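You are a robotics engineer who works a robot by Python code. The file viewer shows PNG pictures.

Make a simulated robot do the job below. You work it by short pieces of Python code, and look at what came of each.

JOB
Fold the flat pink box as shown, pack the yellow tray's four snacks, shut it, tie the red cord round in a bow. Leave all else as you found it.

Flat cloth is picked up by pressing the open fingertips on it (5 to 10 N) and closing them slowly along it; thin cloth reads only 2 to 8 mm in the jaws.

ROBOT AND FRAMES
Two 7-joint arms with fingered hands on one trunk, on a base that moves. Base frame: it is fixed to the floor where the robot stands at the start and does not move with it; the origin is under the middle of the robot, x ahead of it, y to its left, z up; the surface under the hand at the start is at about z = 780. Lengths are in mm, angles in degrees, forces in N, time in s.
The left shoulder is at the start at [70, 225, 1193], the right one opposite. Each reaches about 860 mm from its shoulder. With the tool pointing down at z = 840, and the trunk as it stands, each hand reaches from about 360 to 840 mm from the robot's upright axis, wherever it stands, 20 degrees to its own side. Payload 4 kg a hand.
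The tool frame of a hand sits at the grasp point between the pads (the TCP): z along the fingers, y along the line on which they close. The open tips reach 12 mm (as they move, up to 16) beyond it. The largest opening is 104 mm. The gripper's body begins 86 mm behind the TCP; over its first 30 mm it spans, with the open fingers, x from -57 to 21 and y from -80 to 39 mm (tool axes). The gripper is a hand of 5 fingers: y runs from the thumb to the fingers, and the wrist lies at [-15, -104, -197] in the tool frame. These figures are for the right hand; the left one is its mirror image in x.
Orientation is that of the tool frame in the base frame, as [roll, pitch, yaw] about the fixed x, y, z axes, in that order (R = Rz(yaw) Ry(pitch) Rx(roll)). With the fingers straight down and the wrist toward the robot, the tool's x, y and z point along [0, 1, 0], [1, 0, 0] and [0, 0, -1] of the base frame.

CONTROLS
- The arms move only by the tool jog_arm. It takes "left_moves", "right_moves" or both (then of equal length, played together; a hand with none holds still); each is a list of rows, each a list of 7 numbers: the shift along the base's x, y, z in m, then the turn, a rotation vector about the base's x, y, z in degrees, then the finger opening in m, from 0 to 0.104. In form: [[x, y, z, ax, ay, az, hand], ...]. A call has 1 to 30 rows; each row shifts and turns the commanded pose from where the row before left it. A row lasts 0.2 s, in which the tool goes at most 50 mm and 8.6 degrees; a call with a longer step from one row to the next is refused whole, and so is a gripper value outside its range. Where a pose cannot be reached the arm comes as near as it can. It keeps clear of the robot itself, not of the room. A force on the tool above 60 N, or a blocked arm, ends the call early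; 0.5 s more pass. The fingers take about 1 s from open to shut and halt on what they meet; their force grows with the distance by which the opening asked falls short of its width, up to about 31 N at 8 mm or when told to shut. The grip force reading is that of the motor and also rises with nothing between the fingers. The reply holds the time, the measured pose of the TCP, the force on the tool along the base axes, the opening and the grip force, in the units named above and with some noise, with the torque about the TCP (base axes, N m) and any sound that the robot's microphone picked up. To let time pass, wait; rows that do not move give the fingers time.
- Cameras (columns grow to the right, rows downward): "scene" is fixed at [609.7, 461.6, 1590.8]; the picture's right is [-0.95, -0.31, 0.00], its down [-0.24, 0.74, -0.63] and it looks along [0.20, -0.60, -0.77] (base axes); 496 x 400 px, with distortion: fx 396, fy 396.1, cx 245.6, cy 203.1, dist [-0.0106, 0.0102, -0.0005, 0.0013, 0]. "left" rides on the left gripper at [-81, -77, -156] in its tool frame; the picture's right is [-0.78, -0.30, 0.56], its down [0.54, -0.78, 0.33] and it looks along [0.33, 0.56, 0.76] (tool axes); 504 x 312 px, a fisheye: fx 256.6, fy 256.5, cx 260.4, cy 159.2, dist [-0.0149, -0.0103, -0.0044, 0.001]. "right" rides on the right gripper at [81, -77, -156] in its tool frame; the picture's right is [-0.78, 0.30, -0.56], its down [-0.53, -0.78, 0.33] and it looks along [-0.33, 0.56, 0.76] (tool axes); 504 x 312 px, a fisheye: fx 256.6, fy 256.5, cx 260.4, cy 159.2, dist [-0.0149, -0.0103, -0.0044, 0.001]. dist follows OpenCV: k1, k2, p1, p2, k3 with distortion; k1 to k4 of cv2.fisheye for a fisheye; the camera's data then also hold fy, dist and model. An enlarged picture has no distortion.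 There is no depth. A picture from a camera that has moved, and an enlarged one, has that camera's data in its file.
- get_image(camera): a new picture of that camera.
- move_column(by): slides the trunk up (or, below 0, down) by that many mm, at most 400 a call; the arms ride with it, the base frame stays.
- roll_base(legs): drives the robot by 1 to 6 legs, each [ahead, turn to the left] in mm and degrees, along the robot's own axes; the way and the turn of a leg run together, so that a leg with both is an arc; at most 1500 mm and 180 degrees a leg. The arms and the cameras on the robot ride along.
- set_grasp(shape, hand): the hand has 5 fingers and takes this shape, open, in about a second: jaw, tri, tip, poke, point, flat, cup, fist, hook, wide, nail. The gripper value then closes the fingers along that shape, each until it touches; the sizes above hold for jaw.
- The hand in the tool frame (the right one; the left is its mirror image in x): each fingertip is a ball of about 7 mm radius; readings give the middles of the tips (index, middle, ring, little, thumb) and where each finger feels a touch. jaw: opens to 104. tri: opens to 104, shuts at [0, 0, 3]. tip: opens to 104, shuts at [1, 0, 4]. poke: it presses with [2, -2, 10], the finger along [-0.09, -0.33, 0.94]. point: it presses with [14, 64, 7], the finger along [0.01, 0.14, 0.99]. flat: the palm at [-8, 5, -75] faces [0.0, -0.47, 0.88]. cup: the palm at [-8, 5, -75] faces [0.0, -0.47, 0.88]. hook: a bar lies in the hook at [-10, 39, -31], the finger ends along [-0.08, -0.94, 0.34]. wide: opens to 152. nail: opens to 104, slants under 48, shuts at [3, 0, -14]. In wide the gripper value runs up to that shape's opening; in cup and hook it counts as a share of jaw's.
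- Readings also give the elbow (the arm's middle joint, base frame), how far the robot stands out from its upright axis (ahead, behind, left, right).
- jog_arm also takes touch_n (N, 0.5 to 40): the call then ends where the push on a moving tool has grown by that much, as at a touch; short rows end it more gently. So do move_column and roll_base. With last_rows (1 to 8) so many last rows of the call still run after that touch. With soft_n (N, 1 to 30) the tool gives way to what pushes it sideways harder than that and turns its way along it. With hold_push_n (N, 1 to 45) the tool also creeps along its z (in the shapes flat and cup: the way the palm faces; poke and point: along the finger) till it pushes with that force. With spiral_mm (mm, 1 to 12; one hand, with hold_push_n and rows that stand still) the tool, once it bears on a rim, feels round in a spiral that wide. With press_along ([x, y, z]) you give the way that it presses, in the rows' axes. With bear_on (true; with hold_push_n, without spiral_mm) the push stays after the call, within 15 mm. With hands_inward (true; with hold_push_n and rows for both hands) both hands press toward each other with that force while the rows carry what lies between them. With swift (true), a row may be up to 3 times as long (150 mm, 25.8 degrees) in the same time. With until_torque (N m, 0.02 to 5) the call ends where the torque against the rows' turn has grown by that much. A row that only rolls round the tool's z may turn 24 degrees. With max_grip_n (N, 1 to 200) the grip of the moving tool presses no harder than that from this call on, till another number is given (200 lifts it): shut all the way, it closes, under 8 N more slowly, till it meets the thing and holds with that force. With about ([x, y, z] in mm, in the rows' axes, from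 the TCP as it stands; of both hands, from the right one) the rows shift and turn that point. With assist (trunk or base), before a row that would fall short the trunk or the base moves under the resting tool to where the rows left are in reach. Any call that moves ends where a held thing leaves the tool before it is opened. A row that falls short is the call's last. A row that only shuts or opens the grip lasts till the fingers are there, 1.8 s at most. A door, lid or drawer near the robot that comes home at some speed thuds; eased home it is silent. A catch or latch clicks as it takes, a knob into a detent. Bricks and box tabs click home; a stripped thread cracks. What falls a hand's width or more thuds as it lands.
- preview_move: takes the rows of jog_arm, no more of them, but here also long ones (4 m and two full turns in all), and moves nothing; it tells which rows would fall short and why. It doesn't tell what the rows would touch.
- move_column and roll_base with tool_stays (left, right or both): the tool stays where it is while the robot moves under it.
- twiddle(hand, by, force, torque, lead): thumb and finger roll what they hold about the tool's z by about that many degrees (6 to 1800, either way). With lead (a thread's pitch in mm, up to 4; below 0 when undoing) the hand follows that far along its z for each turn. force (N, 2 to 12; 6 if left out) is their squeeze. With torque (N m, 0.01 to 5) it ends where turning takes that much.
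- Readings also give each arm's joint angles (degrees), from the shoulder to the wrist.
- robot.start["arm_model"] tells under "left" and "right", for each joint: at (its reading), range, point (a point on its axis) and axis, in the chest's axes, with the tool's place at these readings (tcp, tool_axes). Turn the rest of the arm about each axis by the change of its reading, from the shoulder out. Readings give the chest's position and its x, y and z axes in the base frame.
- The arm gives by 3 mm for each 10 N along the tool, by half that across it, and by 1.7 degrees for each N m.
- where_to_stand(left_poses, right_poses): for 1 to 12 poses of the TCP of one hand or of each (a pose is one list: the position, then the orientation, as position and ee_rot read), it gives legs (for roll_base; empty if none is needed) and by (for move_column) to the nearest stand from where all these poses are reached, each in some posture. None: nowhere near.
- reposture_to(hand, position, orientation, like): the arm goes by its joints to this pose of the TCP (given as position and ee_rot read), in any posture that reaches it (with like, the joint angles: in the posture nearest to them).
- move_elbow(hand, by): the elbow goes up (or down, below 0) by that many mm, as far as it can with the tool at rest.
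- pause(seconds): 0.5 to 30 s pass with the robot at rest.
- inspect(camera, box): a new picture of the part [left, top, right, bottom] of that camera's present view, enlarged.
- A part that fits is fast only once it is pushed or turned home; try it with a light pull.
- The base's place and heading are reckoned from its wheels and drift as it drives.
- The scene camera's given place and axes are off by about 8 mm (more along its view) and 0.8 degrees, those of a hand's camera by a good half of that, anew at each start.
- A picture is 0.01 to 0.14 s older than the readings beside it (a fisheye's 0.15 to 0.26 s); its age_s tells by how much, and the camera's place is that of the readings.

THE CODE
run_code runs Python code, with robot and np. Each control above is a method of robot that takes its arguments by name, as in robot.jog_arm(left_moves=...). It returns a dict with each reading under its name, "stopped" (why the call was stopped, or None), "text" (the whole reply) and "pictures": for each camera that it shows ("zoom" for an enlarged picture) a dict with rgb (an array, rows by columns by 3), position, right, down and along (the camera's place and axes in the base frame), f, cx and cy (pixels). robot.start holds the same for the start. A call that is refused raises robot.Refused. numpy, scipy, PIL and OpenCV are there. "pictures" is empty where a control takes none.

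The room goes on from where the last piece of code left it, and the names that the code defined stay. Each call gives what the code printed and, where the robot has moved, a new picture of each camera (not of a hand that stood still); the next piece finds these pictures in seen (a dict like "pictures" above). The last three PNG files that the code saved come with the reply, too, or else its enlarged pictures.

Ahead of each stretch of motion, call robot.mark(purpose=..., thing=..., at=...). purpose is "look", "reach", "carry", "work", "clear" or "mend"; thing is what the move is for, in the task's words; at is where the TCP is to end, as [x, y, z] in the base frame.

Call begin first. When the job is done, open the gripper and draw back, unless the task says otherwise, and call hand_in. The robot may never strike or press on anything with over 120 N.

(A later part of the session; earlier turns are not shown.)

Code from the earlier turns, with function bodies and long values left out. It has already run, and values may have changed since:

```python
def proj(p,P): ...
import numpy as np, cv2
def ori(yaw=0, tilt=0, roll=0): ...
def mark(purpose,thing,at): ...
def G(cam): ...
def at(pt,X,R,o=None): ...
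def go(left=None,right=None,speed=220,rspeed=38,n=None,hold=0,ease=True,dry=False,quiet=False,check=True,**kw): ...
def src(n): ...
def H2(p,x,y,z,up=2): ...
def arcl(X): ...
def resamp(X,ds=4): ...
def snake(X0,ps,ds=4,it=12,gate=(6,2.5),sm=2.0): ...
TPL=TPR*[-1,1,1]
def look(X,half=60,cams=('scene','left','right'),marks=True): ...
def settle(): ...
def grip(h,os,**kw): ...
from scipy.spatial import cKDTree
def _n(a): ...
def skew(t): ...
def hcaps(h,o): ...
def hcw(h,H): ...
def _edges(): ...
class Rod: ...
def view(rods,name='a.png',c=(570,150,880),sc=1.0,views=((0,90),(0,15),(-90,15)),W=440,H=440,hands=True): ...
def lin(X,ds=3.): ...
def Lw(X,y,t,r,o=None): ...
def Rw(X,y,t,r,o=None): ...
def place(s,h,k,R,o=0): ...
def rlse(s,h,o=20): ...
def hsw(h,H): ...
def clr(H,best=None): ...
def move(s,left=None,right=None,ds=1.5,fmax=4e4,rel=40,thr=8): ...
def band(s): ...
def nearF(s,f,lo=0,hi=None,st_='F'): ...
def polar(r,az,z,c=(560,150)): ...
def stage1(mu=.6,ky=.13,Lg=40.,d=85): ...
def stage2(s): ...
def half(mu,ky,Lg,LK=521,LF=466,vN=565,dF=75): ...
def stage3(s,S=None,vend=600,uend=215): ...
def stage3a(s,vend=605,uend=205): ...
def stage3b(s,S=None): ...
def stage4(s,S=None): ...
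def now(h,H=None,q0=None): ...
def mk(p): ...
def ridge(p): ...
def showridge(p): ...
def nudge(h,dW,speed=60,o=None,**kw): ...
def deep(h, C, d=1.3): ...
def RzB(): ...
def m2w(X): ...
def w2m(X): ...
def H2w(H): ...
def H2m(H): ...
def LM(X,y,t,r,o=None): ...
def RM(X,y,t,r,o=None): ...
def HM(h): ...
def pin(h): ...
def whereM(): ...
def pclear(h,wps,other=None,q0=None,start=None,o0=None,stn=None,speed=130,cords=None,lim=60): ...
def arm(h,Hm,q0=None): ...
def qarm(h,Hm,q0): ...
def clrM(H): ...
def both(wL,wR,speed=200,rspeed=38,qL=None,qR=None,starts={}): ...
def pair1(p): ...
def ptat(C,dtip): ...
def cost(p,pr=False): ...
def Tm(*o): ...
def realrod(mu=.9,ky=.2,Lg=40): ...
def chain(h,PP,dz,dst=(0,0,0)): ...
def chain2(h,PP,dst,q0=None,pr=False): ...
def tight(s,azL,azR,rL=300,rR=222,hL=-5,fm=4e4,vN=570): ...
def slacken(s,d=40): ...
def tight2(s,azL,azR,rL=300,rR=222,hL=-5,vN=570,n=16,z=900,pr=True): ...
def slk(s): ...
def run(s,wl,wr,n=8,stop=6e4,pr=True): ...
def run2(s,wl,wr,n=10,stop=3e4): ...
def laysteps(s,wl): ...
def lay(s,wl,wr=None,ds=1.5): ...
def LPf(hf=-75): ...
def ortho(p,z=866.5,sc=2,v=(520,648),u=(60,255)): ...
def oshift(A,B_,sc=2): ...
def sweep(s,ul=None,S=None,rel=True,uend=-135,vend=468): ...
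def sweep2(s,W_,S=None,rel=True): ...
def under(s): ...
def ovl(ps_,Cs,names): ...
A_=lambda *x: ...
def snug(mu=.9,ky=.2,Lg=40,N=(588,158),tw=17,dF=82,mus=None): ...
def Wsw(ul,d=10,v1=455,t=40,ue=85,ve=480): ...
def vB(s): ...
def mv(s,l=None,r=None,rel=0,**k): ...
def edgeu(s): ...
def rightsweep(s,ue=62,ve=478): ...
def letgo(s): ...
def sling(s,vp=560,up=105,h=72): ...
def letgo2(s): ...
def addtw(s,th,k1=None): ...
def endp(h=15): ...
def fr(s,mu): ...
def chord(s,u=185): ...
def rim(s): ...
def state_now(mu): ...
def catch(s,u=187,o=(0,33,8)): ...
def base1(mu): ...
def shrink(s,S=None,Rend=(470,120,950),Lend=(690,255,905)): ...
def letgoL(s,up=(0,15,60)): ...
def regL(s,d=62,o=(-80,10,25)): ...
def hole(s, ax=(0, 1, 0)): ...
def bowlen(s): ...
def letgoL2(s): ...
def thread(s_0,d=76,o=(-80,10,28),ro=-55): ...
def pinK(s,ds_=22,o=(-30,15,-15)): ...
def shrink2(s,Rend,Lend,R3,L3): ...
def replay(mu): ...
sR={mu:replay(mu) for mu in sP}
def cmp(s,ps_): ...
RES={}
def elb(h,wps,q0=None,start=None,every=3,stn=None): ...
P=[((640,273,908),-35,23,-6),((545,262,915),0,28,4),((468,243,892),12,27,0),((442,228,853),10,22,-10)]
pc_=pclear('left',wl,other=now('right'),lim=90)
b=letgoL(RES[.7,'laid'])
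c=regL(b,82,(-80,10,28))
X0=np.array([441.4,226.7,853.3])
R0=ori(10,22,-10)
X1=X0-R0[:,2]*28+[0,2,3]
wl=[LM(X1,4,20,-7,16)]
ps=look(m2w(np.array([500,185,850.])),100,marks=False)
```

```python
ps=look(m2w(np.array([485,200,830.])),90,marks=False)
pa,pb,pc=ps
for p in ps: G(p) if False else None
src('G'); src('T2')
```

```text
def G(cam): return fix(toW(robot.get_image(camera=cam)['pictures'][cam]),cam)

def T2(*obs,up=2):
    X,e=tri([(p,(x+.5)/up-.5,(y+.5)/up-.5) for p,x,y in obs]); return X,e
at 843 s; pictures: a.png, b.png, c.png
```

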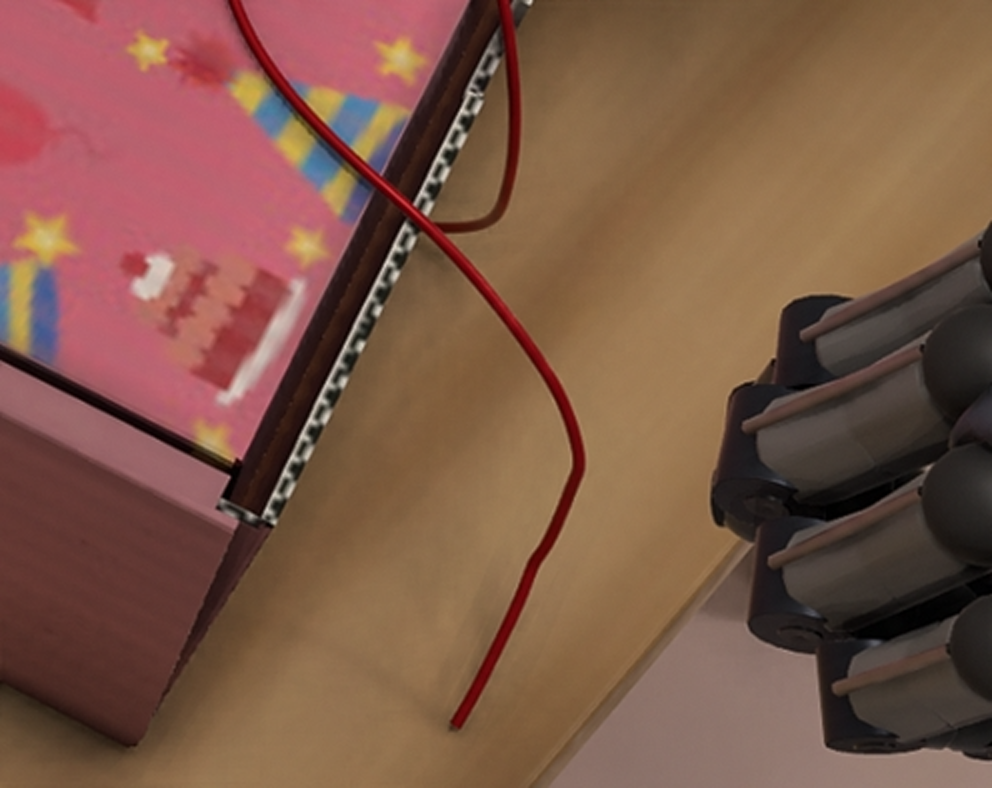

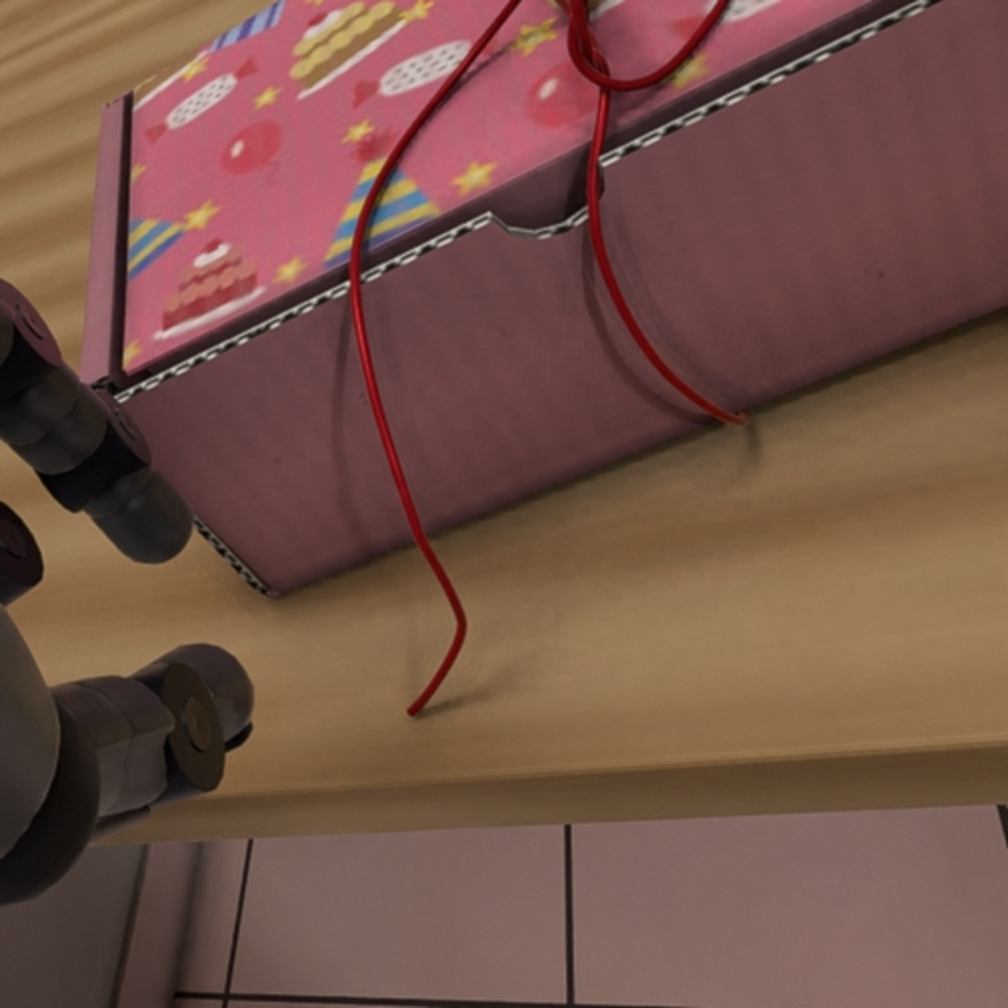

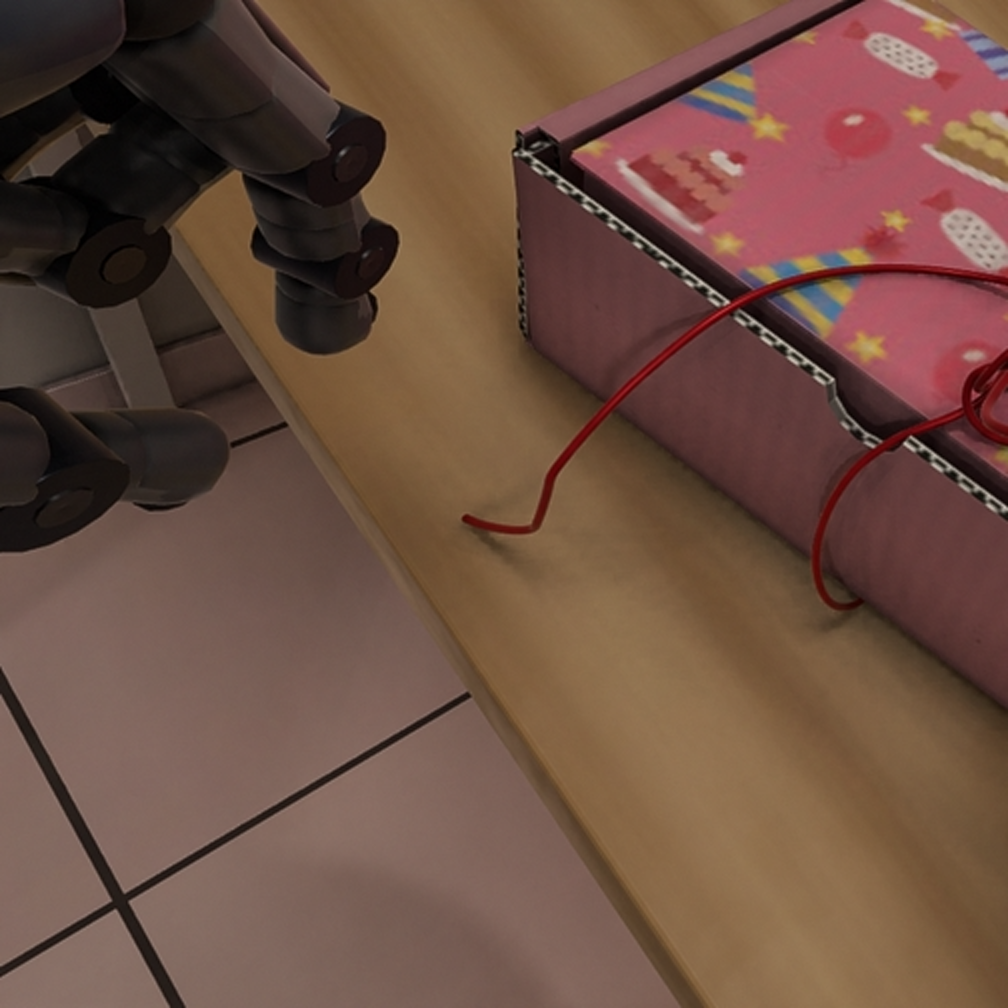

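```python
A=Tm((pa,455,727),(pb,410,713),(pc,465,518))
B=Tm((pa,538,560),(pb,463,626),(pc,536,528))
C=Tm((pa,579,468),(pb,424,545),(pc,551,478))
D=Tm((pa,415,215),(pb,355,285),(pc,738,303))
E=H2(pa,290,95,868.5); print(w2m(E))
CK=snake(np.array([A,B,C,(C+D)/2+[-3,0,4],D,E]),ps,ds=3,gate=(5,2),sm=0.6)
Km=w2m(CK); L_=arcl(CK)
for i in range(0,len(Km),2): print('%.0f'%L_[i],Km[i].round(1))
ovl(ps,[CK],['a.png','b.png','c.png'])
```

```text
[469. 233. 781.] [0.6 0.9 0.6]
[468. 210. 805.] [0.5 0.7 0.6]
[469. 206. 832.] [0.3 0.6 0.6]
[510. 198. 866.] [0.3 0.8 0.8]
[536.68833394 187.82489379 868.5       ]
len 145 seen [50 50 50] of 50 rms [0.29 0.44 0.48]
0 [468.5 233.  781.6]
5 [467.7 229.7 785. ]
11 [467.3 225.3 788.8]
17 [467.4 220.4 793. ]
24 [467.7 215.5 797.6]
30 [468.2 211.6 802.3]
35 [468.3 209.3 807.2]
41 [468.2 208.2 812.4]
46 [468.2 207.4 817.7]
52 [468.5 206.9 823.2]
57 [468.9 206.6 828.9]
63 [470.2 206.1 834.3]
69 [472.8 205.3 839.5]
75 [476.3 204.5 844.5]
81 [480.6 203.8 849.1]
87 [485.3 203.  853.2]
94 [490.3 202.2 856.8]
100 [495.4 201.2 860.1]
106 [500.7 200.1 862.8]
112 [506.1 199.  865.1]
118 [511.7 197.7 866.8]
124 [517.4 196.  867.8]
130 [523.3 193.9 868.3]
136 [528.8 191.7 868.5]
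142 [533.9 188.8 868.2]
at 843 s; pictures: a.png, b.png, c.png
```

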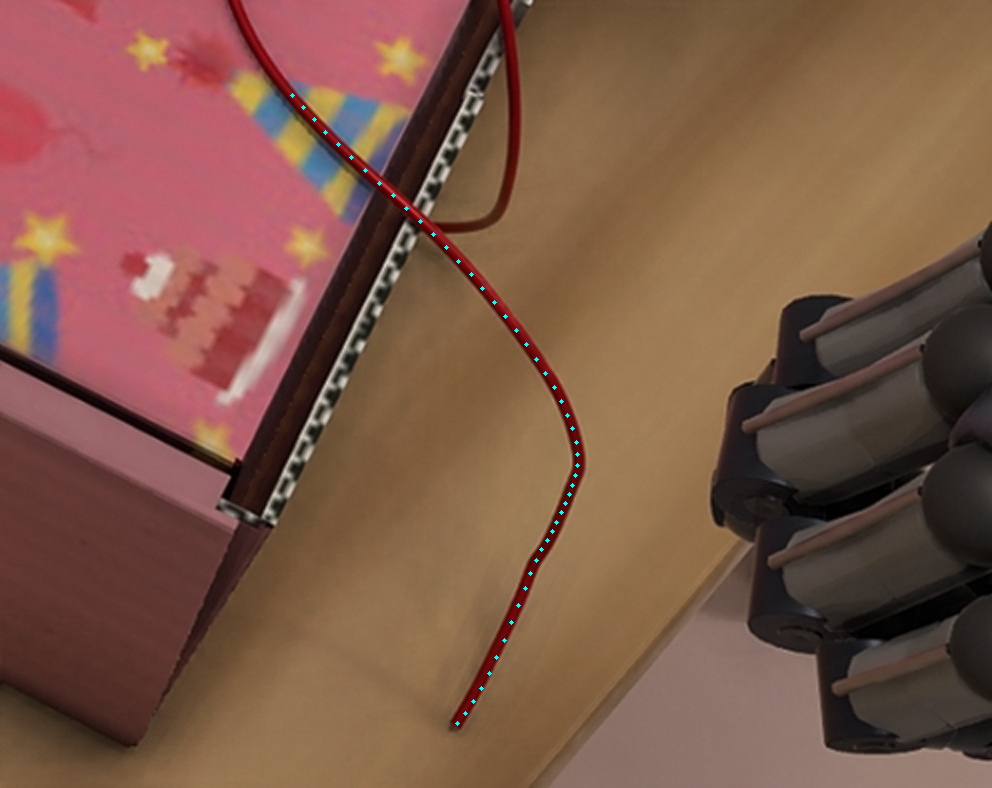

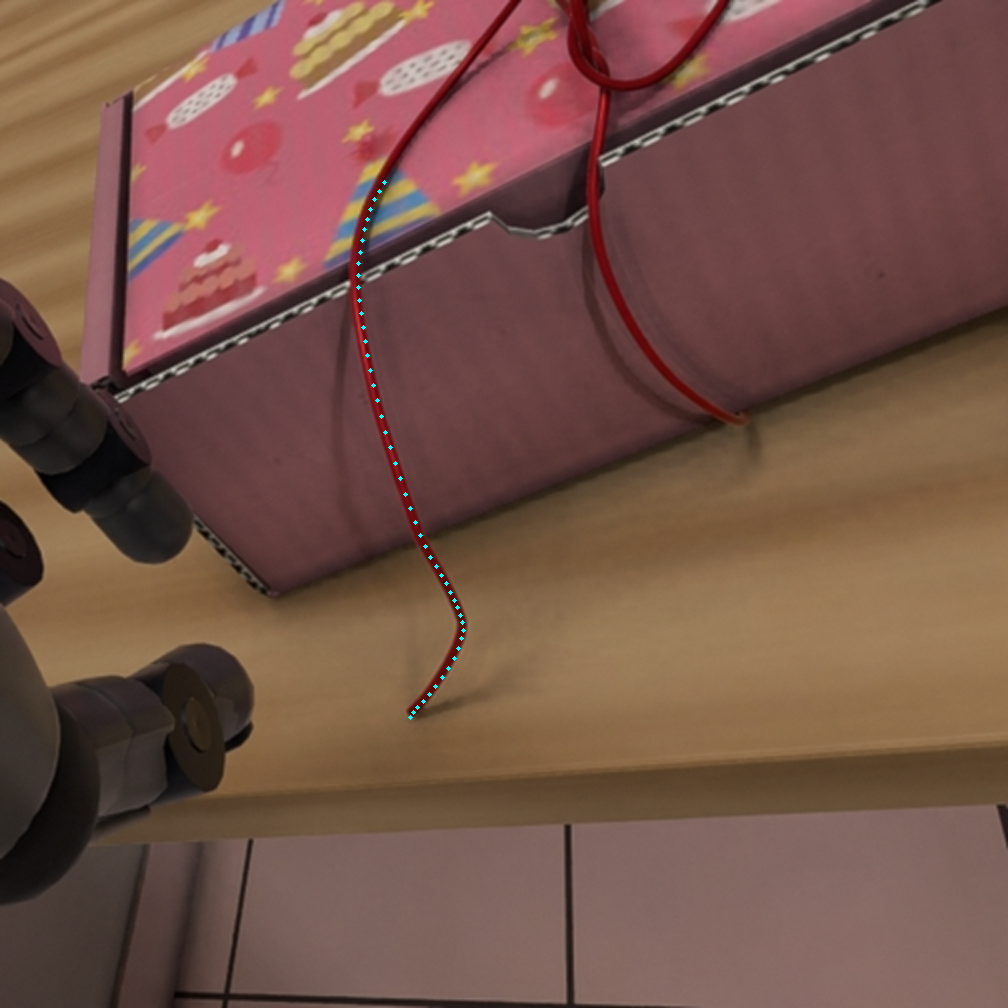

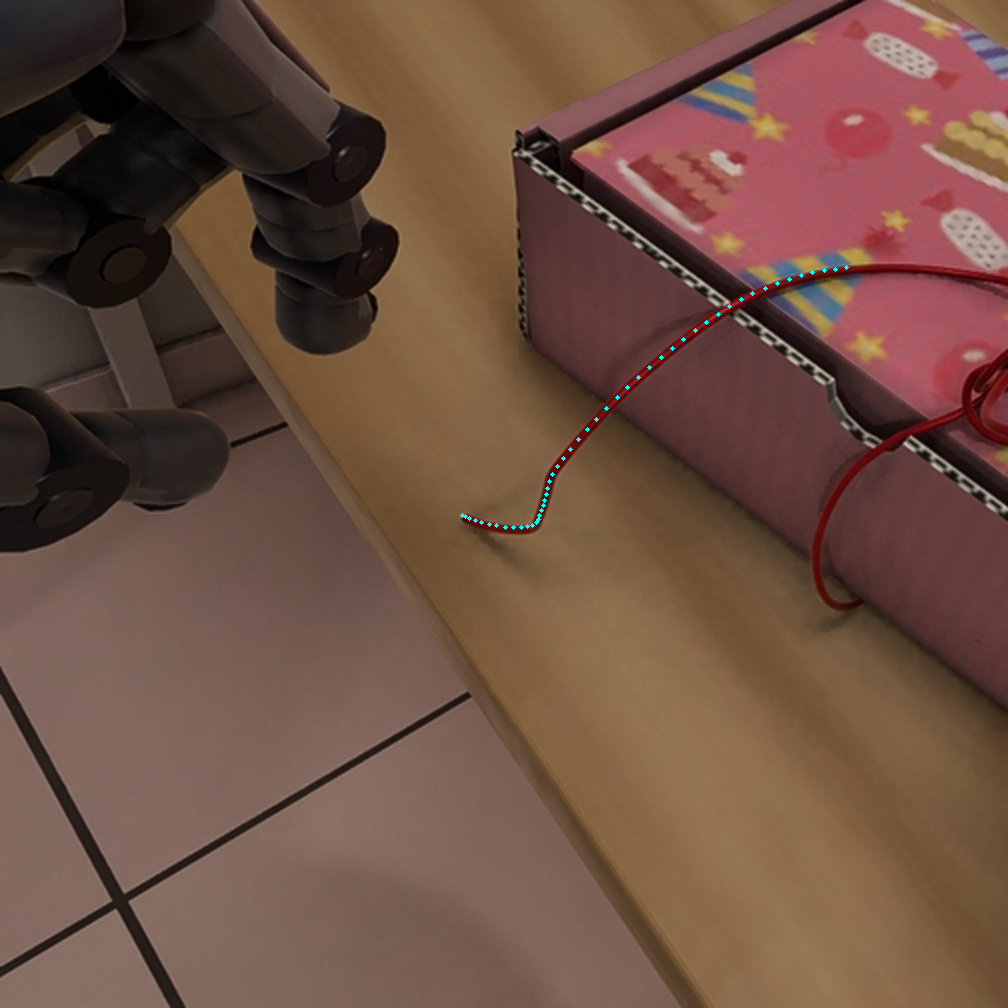

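```python
s=sR[.7]; print(type(s),type(s).__mro__,[k for k in vars(s)])
for c in type(s).__mro__[:-1]:
    try: src(c.__name__)
    except Exception as e: print(c,e)
```

```text
<class 'Rod'> (<class 'Rod'>, <class 'object'>) ['x', 'nF', 'n', 'l', 'l0', 'm', 'w0', 'v', 'T', 'EI', 'mu', 'mus', 'ky', 'c', 'r', 'kb', 'fix', 'H', 'pin', 'act', 'steps', 'F', 'ib', 'a7', 'b7']
None
at 843 s; pictures: none, as the robot has not moved
```

```python
src('src')
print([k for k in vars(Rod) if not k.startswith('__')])
import linecache
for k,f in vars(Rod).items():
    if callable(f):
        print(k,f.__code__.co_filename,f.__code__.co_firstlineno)
```

```text
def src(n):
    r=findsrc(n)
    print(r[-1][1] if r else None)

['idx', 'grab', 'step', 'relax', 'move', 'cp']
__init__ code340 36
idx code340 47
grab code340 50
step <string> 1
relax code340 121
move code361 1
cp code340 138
at 843 s; pictures: none, as the robot has not moved
```

```python
src('findsrc')
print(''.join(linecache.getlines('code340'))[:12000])
print('=======')
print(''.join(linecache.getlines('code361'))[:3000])
```

```text
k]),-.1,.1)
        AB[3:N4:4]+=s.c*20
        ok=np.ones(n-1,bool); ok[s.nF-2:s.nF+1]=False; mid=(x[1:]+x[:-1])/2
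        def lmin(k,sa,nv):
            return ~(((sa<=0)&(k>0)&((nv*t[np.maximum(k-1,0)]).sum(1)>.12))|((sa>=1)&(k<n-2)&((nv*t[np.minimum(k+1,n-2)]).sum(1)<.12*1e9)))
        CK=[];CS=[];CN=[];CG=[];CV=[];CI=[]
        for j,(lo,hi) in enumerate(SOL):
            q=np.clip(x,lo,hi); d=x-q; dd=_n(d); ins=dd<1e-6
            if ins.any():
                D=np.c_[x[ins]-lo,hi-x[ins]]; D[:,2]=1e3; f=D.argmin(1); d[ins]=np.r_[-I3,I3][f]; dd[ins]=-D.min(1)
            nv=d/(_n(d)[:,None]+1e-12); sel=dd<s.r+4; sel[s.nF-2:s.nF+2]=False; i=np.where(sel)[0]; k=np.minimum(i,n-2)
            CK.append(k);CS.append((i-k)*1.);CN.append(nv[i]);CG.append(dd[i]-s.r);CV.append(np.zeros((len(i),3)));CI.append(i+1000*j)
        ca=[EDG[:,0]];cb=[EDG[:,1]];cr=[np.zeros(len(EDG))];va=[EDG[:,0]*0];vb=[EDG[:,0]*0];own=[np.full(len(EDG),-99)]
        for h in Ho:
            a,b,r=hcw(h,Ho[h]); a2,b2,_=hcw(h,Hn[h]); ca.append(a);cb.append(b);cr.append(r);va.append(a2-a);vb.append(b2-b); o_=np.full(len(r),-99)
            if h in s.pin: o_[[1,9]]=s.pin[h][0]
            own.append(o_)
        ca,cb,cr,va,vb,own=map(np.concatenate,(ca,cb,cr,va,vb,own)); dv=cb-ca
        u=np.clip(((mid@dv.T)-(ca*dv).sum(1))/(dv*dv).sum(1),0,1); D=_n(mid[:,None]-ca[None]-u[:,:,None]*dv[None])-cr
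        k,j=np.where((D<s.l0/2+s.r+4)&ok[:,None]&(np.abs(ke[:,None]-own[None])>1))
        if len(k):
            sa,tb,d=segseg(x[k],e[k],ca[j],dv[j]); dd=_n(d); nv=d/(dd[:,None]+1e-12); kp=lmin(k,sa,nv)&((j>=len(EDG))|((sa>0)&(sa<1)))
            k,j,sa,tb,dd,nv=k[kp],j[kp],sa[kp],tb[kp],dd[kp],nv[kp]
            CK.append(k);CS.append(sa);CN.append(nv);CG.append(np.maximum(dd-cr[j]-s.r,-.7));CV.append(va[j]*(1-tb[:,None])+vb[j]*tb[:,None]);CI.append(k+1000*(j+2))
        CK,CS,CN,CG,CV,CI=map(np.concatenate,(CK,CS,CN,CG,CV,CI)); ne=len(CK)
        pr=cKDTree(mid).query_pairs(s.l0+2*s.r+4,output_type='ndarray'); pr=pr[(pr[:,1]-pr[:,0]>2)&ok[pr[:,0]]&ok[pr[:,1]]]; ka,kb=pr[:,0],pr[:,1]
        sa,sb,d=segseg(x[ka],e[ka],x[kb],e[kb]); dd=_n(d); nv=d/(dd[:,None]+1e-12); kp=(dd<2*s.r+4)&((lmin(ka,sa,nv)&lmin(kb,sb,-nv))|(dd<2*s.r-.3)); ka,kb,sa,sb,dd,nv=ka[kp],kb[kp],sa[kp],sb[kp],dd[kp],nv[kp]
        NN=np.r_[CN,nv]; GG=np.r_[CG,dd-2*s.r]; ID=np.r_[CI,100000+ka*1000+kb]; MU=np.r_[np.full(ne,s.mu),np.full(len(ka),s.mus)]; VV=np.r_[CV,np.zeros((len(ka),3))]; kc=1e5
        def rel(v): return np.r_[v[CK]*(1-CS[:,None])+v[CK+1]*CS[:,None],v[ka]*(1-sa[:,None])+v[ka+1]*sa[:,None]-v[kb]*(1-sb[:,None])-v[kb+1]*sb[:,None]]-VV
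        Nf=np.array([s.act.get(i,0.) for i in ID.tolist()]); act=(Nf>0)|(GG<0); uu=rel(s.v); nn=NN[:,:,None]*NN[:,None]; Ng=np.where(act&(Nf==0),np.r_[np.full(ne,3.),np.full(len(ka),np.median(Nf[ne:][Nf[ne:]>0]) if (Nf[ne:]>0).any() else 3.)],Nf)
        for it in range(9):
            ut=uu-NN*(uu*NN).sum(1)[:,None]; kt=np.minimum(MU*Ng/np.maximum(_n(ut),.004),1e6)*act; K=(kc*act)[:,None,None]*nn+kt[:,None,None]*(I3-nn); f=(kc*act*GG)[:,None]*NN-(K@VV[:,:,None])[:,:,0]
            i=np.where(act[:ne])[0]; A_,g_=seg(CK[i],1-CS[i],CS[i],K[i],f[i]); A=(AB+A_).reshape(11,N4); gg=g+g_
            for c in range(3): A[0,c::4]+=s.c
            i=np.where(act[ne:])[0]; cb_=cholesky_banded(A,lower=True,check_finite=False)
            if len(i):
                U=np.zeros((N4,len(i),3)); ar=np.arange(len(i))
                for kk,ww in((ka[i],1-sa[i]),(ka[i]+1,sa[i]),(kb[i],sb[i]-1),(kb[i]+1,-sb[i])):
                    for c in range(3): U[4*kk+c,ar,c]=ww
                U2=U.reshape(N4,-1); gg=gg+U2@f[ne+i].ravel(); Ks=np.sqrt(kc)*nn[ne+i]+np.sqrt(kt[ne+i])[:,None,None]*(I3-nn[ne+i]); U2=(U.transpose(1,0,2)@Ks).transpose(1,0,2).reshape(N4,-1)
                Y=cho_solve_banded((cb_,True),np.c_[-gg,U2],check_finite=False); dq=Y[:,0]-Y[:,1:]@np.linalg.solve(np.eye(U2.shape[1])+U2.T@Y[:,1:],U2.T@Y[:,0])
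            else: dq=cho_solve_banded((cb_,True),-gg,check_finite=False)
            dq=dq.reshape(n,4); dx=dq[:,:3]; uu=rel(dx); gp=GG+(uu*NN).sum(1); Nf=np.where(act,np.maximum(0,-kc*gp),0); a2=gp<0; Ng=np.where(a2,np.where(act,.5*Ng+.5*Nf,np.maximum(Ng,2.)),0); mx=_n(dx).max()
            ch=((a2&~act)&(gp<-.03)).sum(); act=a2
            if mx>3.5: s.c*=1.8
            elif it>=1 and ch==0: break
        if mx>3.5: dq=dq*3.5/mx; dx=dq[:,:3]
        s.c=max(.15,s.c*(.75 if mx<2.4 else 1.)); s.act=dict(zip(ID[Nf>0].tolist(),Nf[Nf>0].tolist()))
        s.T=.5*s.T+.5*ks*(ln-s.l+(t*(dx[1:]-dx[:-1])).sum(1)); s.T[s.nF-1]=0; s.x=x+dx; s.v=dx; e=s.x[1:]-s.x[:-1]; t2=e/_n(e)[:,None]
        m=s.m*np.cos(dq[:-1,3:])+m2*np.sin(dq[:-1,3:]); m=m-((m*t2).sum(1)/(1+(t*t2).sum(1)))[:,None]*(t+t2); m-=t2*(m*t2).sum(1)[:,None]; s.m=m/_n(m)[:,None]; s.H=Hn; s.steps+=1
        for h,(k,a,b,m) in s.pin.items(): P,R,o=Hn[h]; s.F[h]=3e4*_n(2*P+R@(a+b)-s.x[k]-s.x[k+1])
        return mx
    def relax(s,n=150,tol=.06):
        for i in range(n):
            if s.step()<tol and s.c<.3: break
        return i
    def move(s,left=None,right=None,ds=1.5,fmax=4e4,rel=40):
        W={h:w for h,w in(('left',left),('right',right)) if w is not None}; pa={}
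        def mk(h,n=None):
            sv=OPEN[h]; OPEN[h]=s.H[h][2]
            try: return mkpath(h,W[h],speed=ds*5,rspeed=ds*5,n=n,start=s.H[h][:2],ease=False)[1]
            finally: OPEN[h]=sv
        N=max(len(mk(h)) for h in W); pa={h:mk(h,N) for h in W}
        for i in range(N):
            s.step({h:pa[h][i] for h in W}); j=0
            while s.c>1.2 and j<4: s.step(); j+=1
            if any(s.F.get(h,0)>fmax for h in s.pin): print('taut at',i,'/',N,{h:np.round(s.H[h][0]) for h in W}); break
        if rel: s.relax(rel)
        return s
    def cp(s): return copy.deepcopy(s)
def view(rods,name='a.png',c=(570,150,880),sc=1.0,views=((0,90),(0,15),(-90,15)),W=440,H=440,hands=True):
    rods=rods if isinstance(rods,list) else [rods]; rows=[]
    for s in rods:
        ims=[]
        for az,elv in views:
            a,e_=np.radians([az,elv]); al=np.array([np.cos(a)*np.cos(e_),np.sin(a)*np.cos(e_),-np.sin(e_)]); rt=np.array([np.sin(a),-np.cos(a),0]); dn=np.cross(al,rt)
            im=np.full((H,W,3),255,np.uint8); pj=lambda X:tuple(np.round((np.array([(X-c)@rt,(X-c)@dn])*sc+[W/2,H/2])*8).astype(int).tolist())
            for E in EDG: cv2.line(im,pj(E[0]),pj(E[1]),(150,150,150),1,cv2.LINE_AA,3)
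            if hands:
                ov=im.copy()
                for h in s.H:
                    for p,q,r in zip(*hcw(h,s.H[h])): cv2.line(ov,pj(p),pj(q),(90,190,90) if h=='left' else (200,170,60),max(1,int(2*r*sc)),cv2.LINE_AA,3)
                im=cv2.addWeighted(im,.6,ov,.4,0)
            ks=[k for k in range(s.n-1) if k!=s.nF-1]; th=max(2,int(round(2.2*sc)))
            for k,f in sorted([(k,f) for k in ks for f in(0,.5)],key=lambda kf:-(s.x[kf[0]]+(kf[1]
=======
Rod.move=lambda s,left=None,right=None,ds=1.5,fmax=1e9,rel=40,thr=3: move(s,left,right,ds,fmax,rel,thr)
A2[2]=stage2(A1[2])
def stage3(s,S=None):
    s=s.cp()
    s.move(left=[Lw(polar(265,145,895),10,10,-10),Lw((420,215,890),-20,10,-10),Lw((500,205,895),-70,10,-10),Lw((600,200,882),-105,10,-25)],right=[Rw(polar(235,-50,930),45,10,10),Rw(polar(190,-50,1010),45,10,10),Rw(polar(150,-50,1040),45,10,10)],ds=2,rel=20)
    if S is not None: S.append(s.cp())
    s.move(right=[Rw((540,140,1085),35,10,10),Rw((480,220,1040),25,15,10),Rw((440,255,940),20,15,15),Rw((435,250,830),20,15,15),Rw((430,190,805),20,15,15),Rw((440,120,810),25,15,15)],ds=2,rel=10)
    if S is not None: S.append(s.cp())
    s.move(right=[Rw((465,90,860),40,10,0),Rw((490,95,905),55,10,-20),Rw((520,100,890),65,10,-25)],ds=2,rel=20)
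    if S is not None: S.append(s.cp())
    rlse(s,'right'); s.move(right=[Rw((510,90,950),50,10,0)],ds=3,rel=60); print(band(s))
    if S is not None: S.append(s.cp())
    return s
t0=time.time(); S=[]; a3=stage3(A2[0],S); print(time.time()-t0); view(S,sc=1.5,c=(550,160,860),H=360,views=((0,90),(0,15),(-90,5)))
at 843 s; pictures: none, as the robot has not moved
```

```python
Ls=linecache.getlines('code340'); print(''.join(Ls[30:78]))
print(s.ky,s.EI,s.l0,s.r,s.w0.shape,np.abs(s.w0).max())
```

```text
E=[]; l,h=BLO,BHI; c=[(l[0],l[1]),(h[0],l[1]),(h[0],h[1]),(l[0],h[1])]
    for k in range(4): E+=[((*c[k],h[2]),(*c[(k+1)%4],h[2])),((*c[k],780),(*c[k],h[2]))]
    E.append(((433,-380,780),(433,830,780))); return np.array(E,float)
EDG=_edges()
class Rod:
    def __init__(s,XF,XK,l=6.,Lg=40.,mu=0.6,mus=0.6,ky=0.07):
        # XF, XK run from root to tip; index 0 = F tip
        XF=resamp(XF,l); XK=resamp(XK,l); s.x=np.r_[XF[::-1],XK]; s.nF=len(XF); n=s.n=len(s.x); e=np.diff(s.x,axis=0); s.l=_n(e); s.l0=l
        t=e/s.l[:,None]; m=np.cross(t[0],[.3,.8,.5]); M=[]
        for k in range(n-1): m=m-t[k]*(m@t[k]); m/=np.linalg.norm(m); M.append(m)
        s.m=np.array(M); s.w0=np.zeros((n-2,3)); s.v=np.zeros((n,3)); s.T=np.zeros(n-1); s.EI=Lg**3; s.mu=mu; s.mus=mus; s.ky=ky; s.c=1.; s.r=1.25
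        s.kb=np.full(n-2,s.EI/l); s.kb[s.nF-2:s.nF]=0
        s.fix=[(k,s.x[k].copy(),s.x[k+1].copy(),s.m[k].copy()) for k in(s.nF-2,s.nF)]; s.H={}; s.pin={}; s.act={}; s.steps=0; s.F={}
        def ix(base,k):
            a,b=np.tril_indices(k); return a,b,((a-b)[None]*(4*n)+base[:,None]+b[None]).ravel()
        s.ib=ix(4*np.arange(n-2),11); s.a7,s.b7=np.tril_indices(7)
    def idx(s,st_,d,frm='tip'):
        k=int(round(d/s.l0-.5))
        return (k if st_=='F' else s.n-2-k) if frm=='tip' else (s.nF-2-k if st_=='F' else s.nF+k)
    def grab(s,h,k):
        P,R,o=s.H[h]; tp=TPR if h=='right' else TPL; a,b=(s.x[k]-P)@R,(s.x[k+1]-P)@R; d=b-a; off=(a+b)/2-tp; d0=d/_n(d); d[1]=0; d*=s.l[k]/_n(d); m=s.m[k]@R; m-=d*(m@d)/(d@d); m/=_n(m)
        s.pin[h]=[k,tp-d/2,tp+d/2,m]; return off,d0
    def step(s,Hn=None):
        x=s.x; n=s.n; e=x[1:]-x[:-1]; ln=_n(e); t=e/ln[:,None]; m2=_cr(t,s.m); Q=np.stack([s.m,m2,t],2); Ho=s.H; Hn={**Ho,**(Hn or {})}
        w=Rot.from_matrix(Q[:-1].transpose(0,2,1)@Q[1:]).as_rotvec(); el=w-s.w0; a=_n(el[:,:2]); ex=np.maximum(0,1-s.ky*s.l0/(a+1e-9)); s.w0[:,:2]+=el[:,:2]*ex[:,None]; el=w-s.w0
        ew=(((Q[:-1]+Q[1:])/2)@el[:,:,None])[:,:,0]; S=skew(t)/ln[:,None,None]
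        J=np.zeros((n-2,3,11)); J[:,:,0:3]=S[:-1]; J[:,:,3]=-t[:-1]; J[:,:,4:7]=-S[:-1]-S[1:]; J[:,:,7]=t[1:]; J[:,:,8:11]=S[1:]
        Jt=J.transpose(0,2,1); Hb=(Jt@J)*s.kb[:,None,None]; N4=4*n
        AB=np.bincount(s.ib[2],Hb[:,s.ib[0],s.ib[1]].ravel(),11*N4); g=np.bincount((4*np.arange(n-2)[:,None]+np.arange(11)).ravel(),((Jt@ew[:,:,None])[:,:,0]*s.kb[:,None]).ravel(),N4)
        def seg(k,wa,wb,K,f):
            L=np.zeros((len(k),3,7)); i3=np.arange(3); L[:,i3,i3]=wa[:,None]; L[:,i3,4+i3]=wb[:,None]; Lt=L.transpose(0,2,1); Hs=Lt@K@L
            return np.bincount(((s.a7-s.b7)[None]*N4+4*k[:,None]+s.b7[None]).ravel(),Hs[:,s.a7,s.b7].ravel(),11*N4),np.bincount((4*k[:,None]+np.arange(7)).ravel(),(Lt@f[:,:,None]).ravel(),N4)
        ks=3e5; tt=t[:,:,None]*t[:,None]; I3=np.eye(3); ke=np.arange(n-1); one=np.ones(n-1)
        A_,g_=seg(ke,-one,one,ks*tt+(np.abs(s.T)/ln)[:,None,None]*(I3-tt),ks*(ln-s.l)[:,None]*t); AB+=A_; g+=g_
        g[2::4]+=s.l0; pins=[(k,a,b,m,1e7,None) for k,a,b,m in s.fix]
        for h,(k,a,b,m) in s.pin.items(): P,R,o=Hn[h]; pins.append((k,P+R@a,P+R@b,R@m,3e4,h))
        for k,a,b,m,kp,h in pins:
            for j,y in((k,a),(k+1,b)): d=x[j]-y; d*=min(1,2.0/(_n(d)+1e-9)); AB[4*j:4*j+3]+=kp; g[4*j:4*j+3]+=kp*d
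            AB[4*k+3]+=1e6; g[4*k+3]+=1e6*np.clip(-np.arctan2(m@m2[k],m@s.m[k]),-.1,.1)
        AB[3:N4:4]+=s.c*20
        ok=np.ones(n-1,bool); ok[s.nF-2:s.nF+1]=False; mid=(x[1:]+x[:-1])/2
        def lmin(k,sa,nv):
            return ~(((sa<=0)&(k>0)&((nv*t[np.maximum(k-1,0)]).sum(1)>.12))|((sa>=1)&(k<n-2)&((nv*t[np.minimum(k+1,n-2)]).sum(1)<.12*1e9)))
        CK=[];CS=[];CN=[];CG=[];CV=[];CI=[]
        for j,(lo,hi) in enumerate(SOL):
            q=np.clip(x,lo,hi); d=x-q; dd=_n(d); ins=dd<1e-6
            if ins.any():
                D=np.c_[x[ins]-lo,hi-x[ins]]; D[:,2]=1e3; f=D.argmin(1); d[ins]=np.r_[-I3,I3][f]; dd[ins]=-D.min(1)

0.2 64000 6.0 1.25 (166, 3) 0.06362657483624928
at 843 s; pictures: none, as the robot has not moved
```

```python
ps=look(m2w(np.array([548,138,880.])),42,marks=False); pa,pb,pc=ps
```

```text
at 843 s; pictures: a.png, b.png, c.png
```

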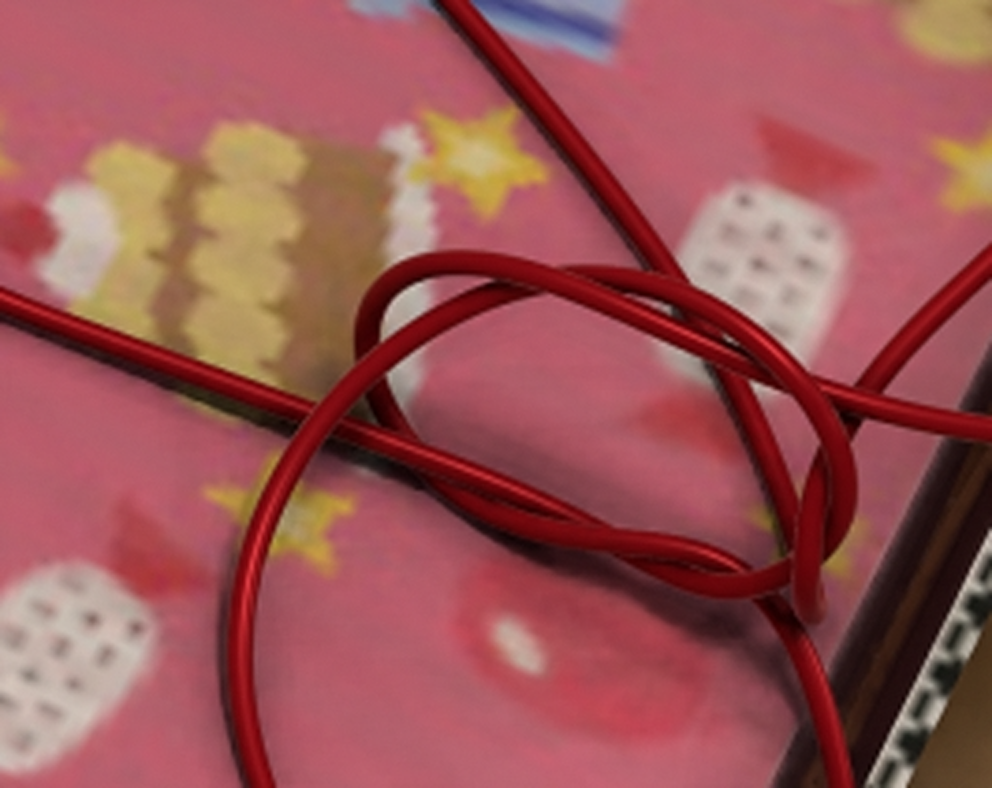

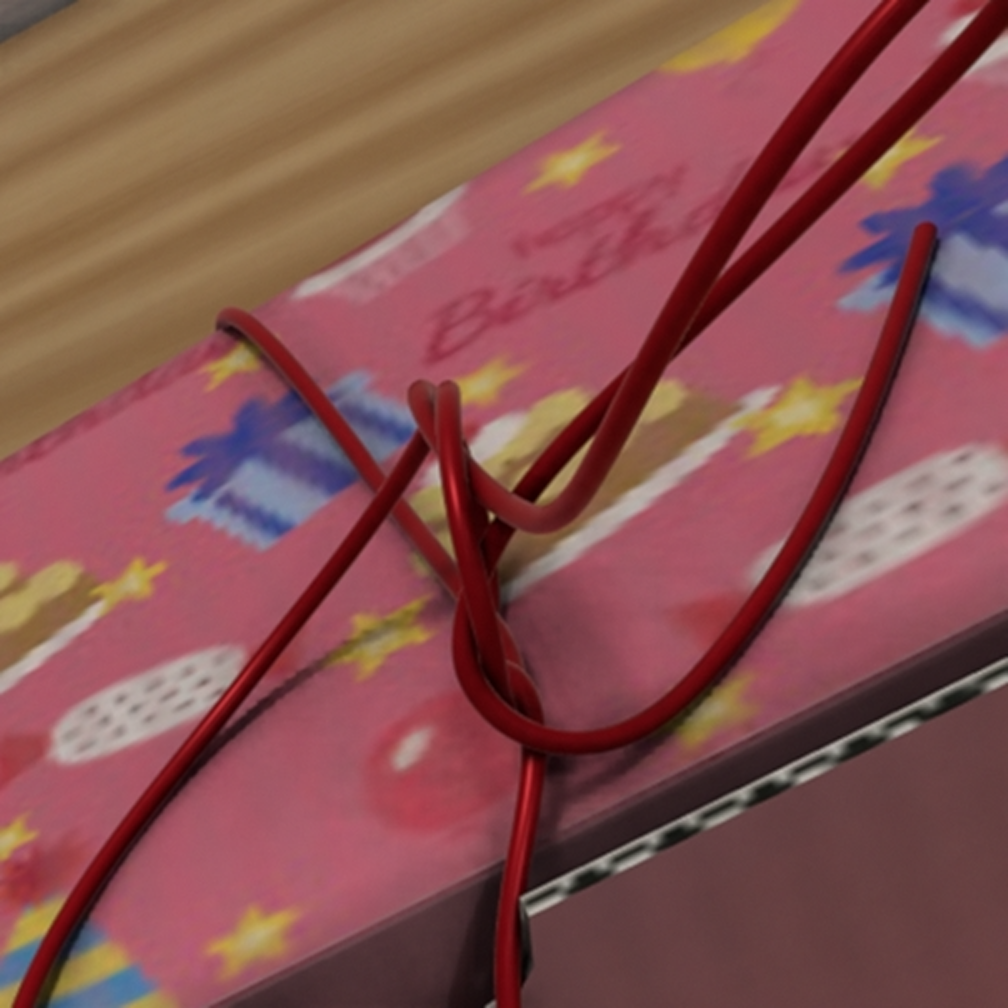

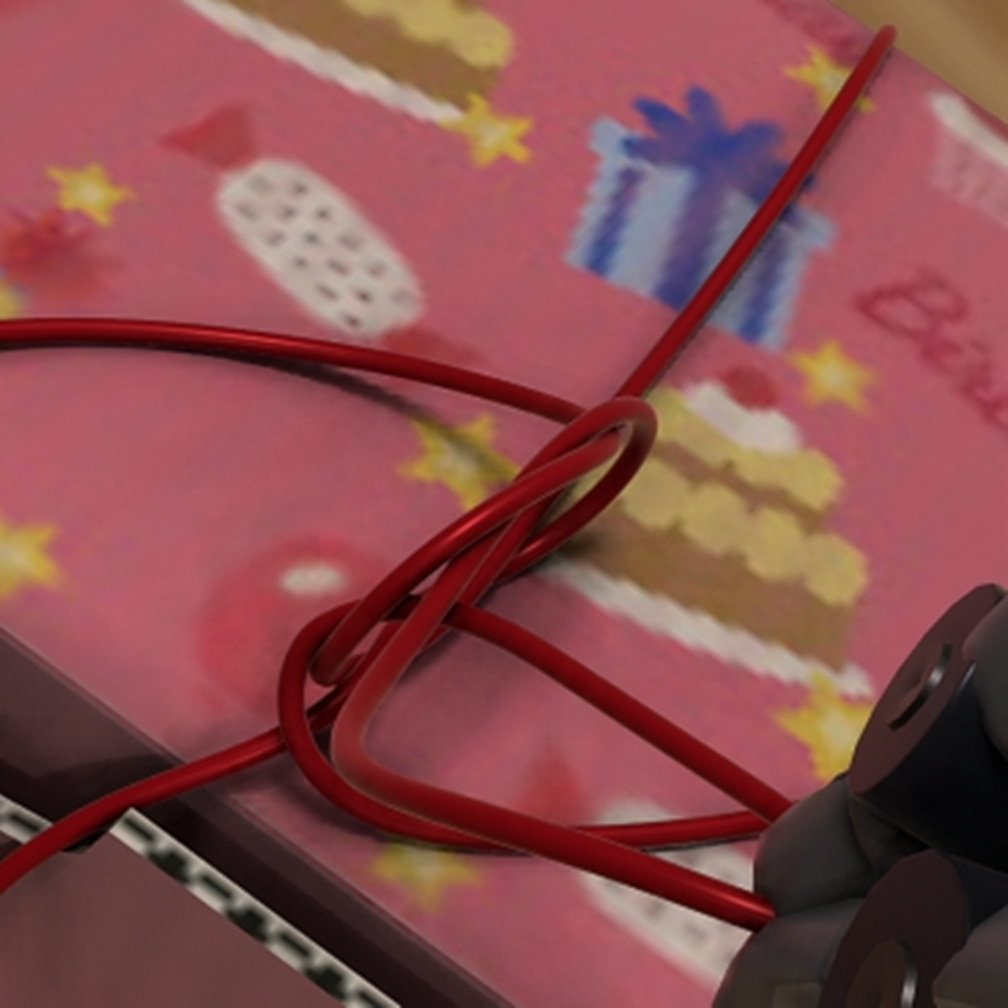

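```python
def dpfit(pa,A,others,zr=(866,935),w=.25):
    A=resamp(np.c_[np.array(A,float),np.zeros(len(A))],25)[:,:2]; zs=np.arange(*zr,.5)
    X=np.array([[H2(pa,x,y,z) for z in zs] for x,y in A]); C=np.zeros(X.shape[:2])
    for p,B in others:
        B=lin(np.c_[np.array(B,float),np.zeros(len(B))],3)[:,:2]; tr=cKDTree(B); uv=(proj(p,X.reshape(-1,3))+.5)*2; d=tr.query(uv)[0]*_n(X.reshape(-1,3)-p['position'])/p['f']/2; C+=np.minimum(d,6).reshape(C.shape)**2
    D=(zs[:,None]-zs[None])**2*w; S=C[0]; Bk=[]
    for i in range(1,len(A)): M=S[None]+D; Bk.append(M.argmin(1)); S=M.min(1)+C[i]
    j=[S.argmin()]
    for b_ in Bk[::-1]: j.append(b_[j[-1]])
    return X[np.arange(len(A)),j[::-1]]
Ka=[(0,295),(340,430),(430,465),(560,510),(640,570),(730,592),(800,570),(840,520),(845,460),(800,380),(700,300),(600,275),(500,295),(400,345),(320,420),(260,530),(240,650),(260,788)]
Kb=[(230,320),(380,480),(460,600),(505,650),(520,700),(490,640),(465,520),(447,400),(440,400),(420,440),(380,510),(220,720),(30,1000)]
Kc=[(885,35),(630,390),(540,505),(480,590),(400,640),(330,675),(320,665),(360,610),(480,520),(610,445),(600,420),(480,385),(250,340),(0,335)]
Fa=[(840,788),(800,640),(750,575),(680,548),(560,535),(470,505),(400,430),(368,350),(400,280),(470,262),(560,285),(700,345),(830,390),(992,430)]
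Fb=[(508,1000),(520,860),(535,740),(525,690),(500,630),(470,540),(440,440),(420,390),(430,430),(480,490),(540,520),(585,480),(650,360),(760,180),(900,0)]
Fc=[(0,875),(110,805),(280,740),(360,670),(450,600),(540,550),(610,490),(645,430),(625,405),(570,440),(510,520),(430,610),(350,730),(365,780),(500,830),(770,915)]
Ga=[(992,250),(880,380),(820,470),(808,560),(812,615),(800,560),(785,500),(720,350),(660,260),(450,0)]
Gb=[(1000,15),(690,330),(520,500),(480,570),(465,660),(510,725),(590,742),(690,700),(800,545),(925,230)]
Gc=[(790,810),(560,660),(450,612),(380,605),(310,635),(290,710),(330,785),(430,830),(550,840),(770,825)]
Kx=dpfit(pa,Ka,[(pb,Kb),(pc,Kc)]); Fx=dpfit(pa,Fa,[(pb,Fb),(pc,Fc)]); Gx=dpfit(pa,Ga,[(pb,Gb),(pc,Gc)])
for n_,X in(('K',Kx),('F',Fx),('G',Gx)): print(n_,w2m(X)[::3].round().astype(int).tolist())
ovl(ps,[Fx,Kx,Gx],['a.png','b.png','c.png'])
```

```text
K [[589, 141, 870], [583, 140, 872], [577, 140, 872], [571, 140, 872], [565, 139, 870], [559, 139, 871], [553, 138, 870], [547, 138, 870], [541, 138, 871], [535, 140, 871], [529, 141, 872], [524, 141, 876], [521, 140, 884], [522, 139, 892], [525, 138, 897], [531, 136, 898], [536, 135, 899], [542, 135, 898], [548, 135, 895], [552, 135, 888], [556, 136, 882], [559, 141, 881], [561, 146, 878], [561, 152, 875], [561, 157, 872], [559, 163, 870], [556, 169, 868], [552, 173, 867]]
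F [[512, 148, 866], [516, 145, 869], [520, 142, 872], [525, 140, 875], [530, 139, 874], [536, 139, 871], [542, 139, 868], [548, 138, 867], [553, 137, 868], [558, 136, 872], [561, 134, 878], [558, 134, 888], [553, 135, 893], [547, 136, 895], [541, 136, 896], [536, 136, 895], [530, 136, 896], [524, 135, 896], [519, 134, 896], [513, 134, 898]]
G [[519, 110, 890], [521, 114, 885], [522, 117, 880], [524, 120, 875], [524, 125, 871], [522, 132, 870], [521, 136, 872], [525, 127, 869], [529, 122, 869], [534, 117, 869], [539, 112, 870], [544, 109, 870], [549, 104, 870], [555, 101, 870], [561, 98, 871], [566, 94, 870]]
at 843 s; pictures: a.png, b.png, c.png
```

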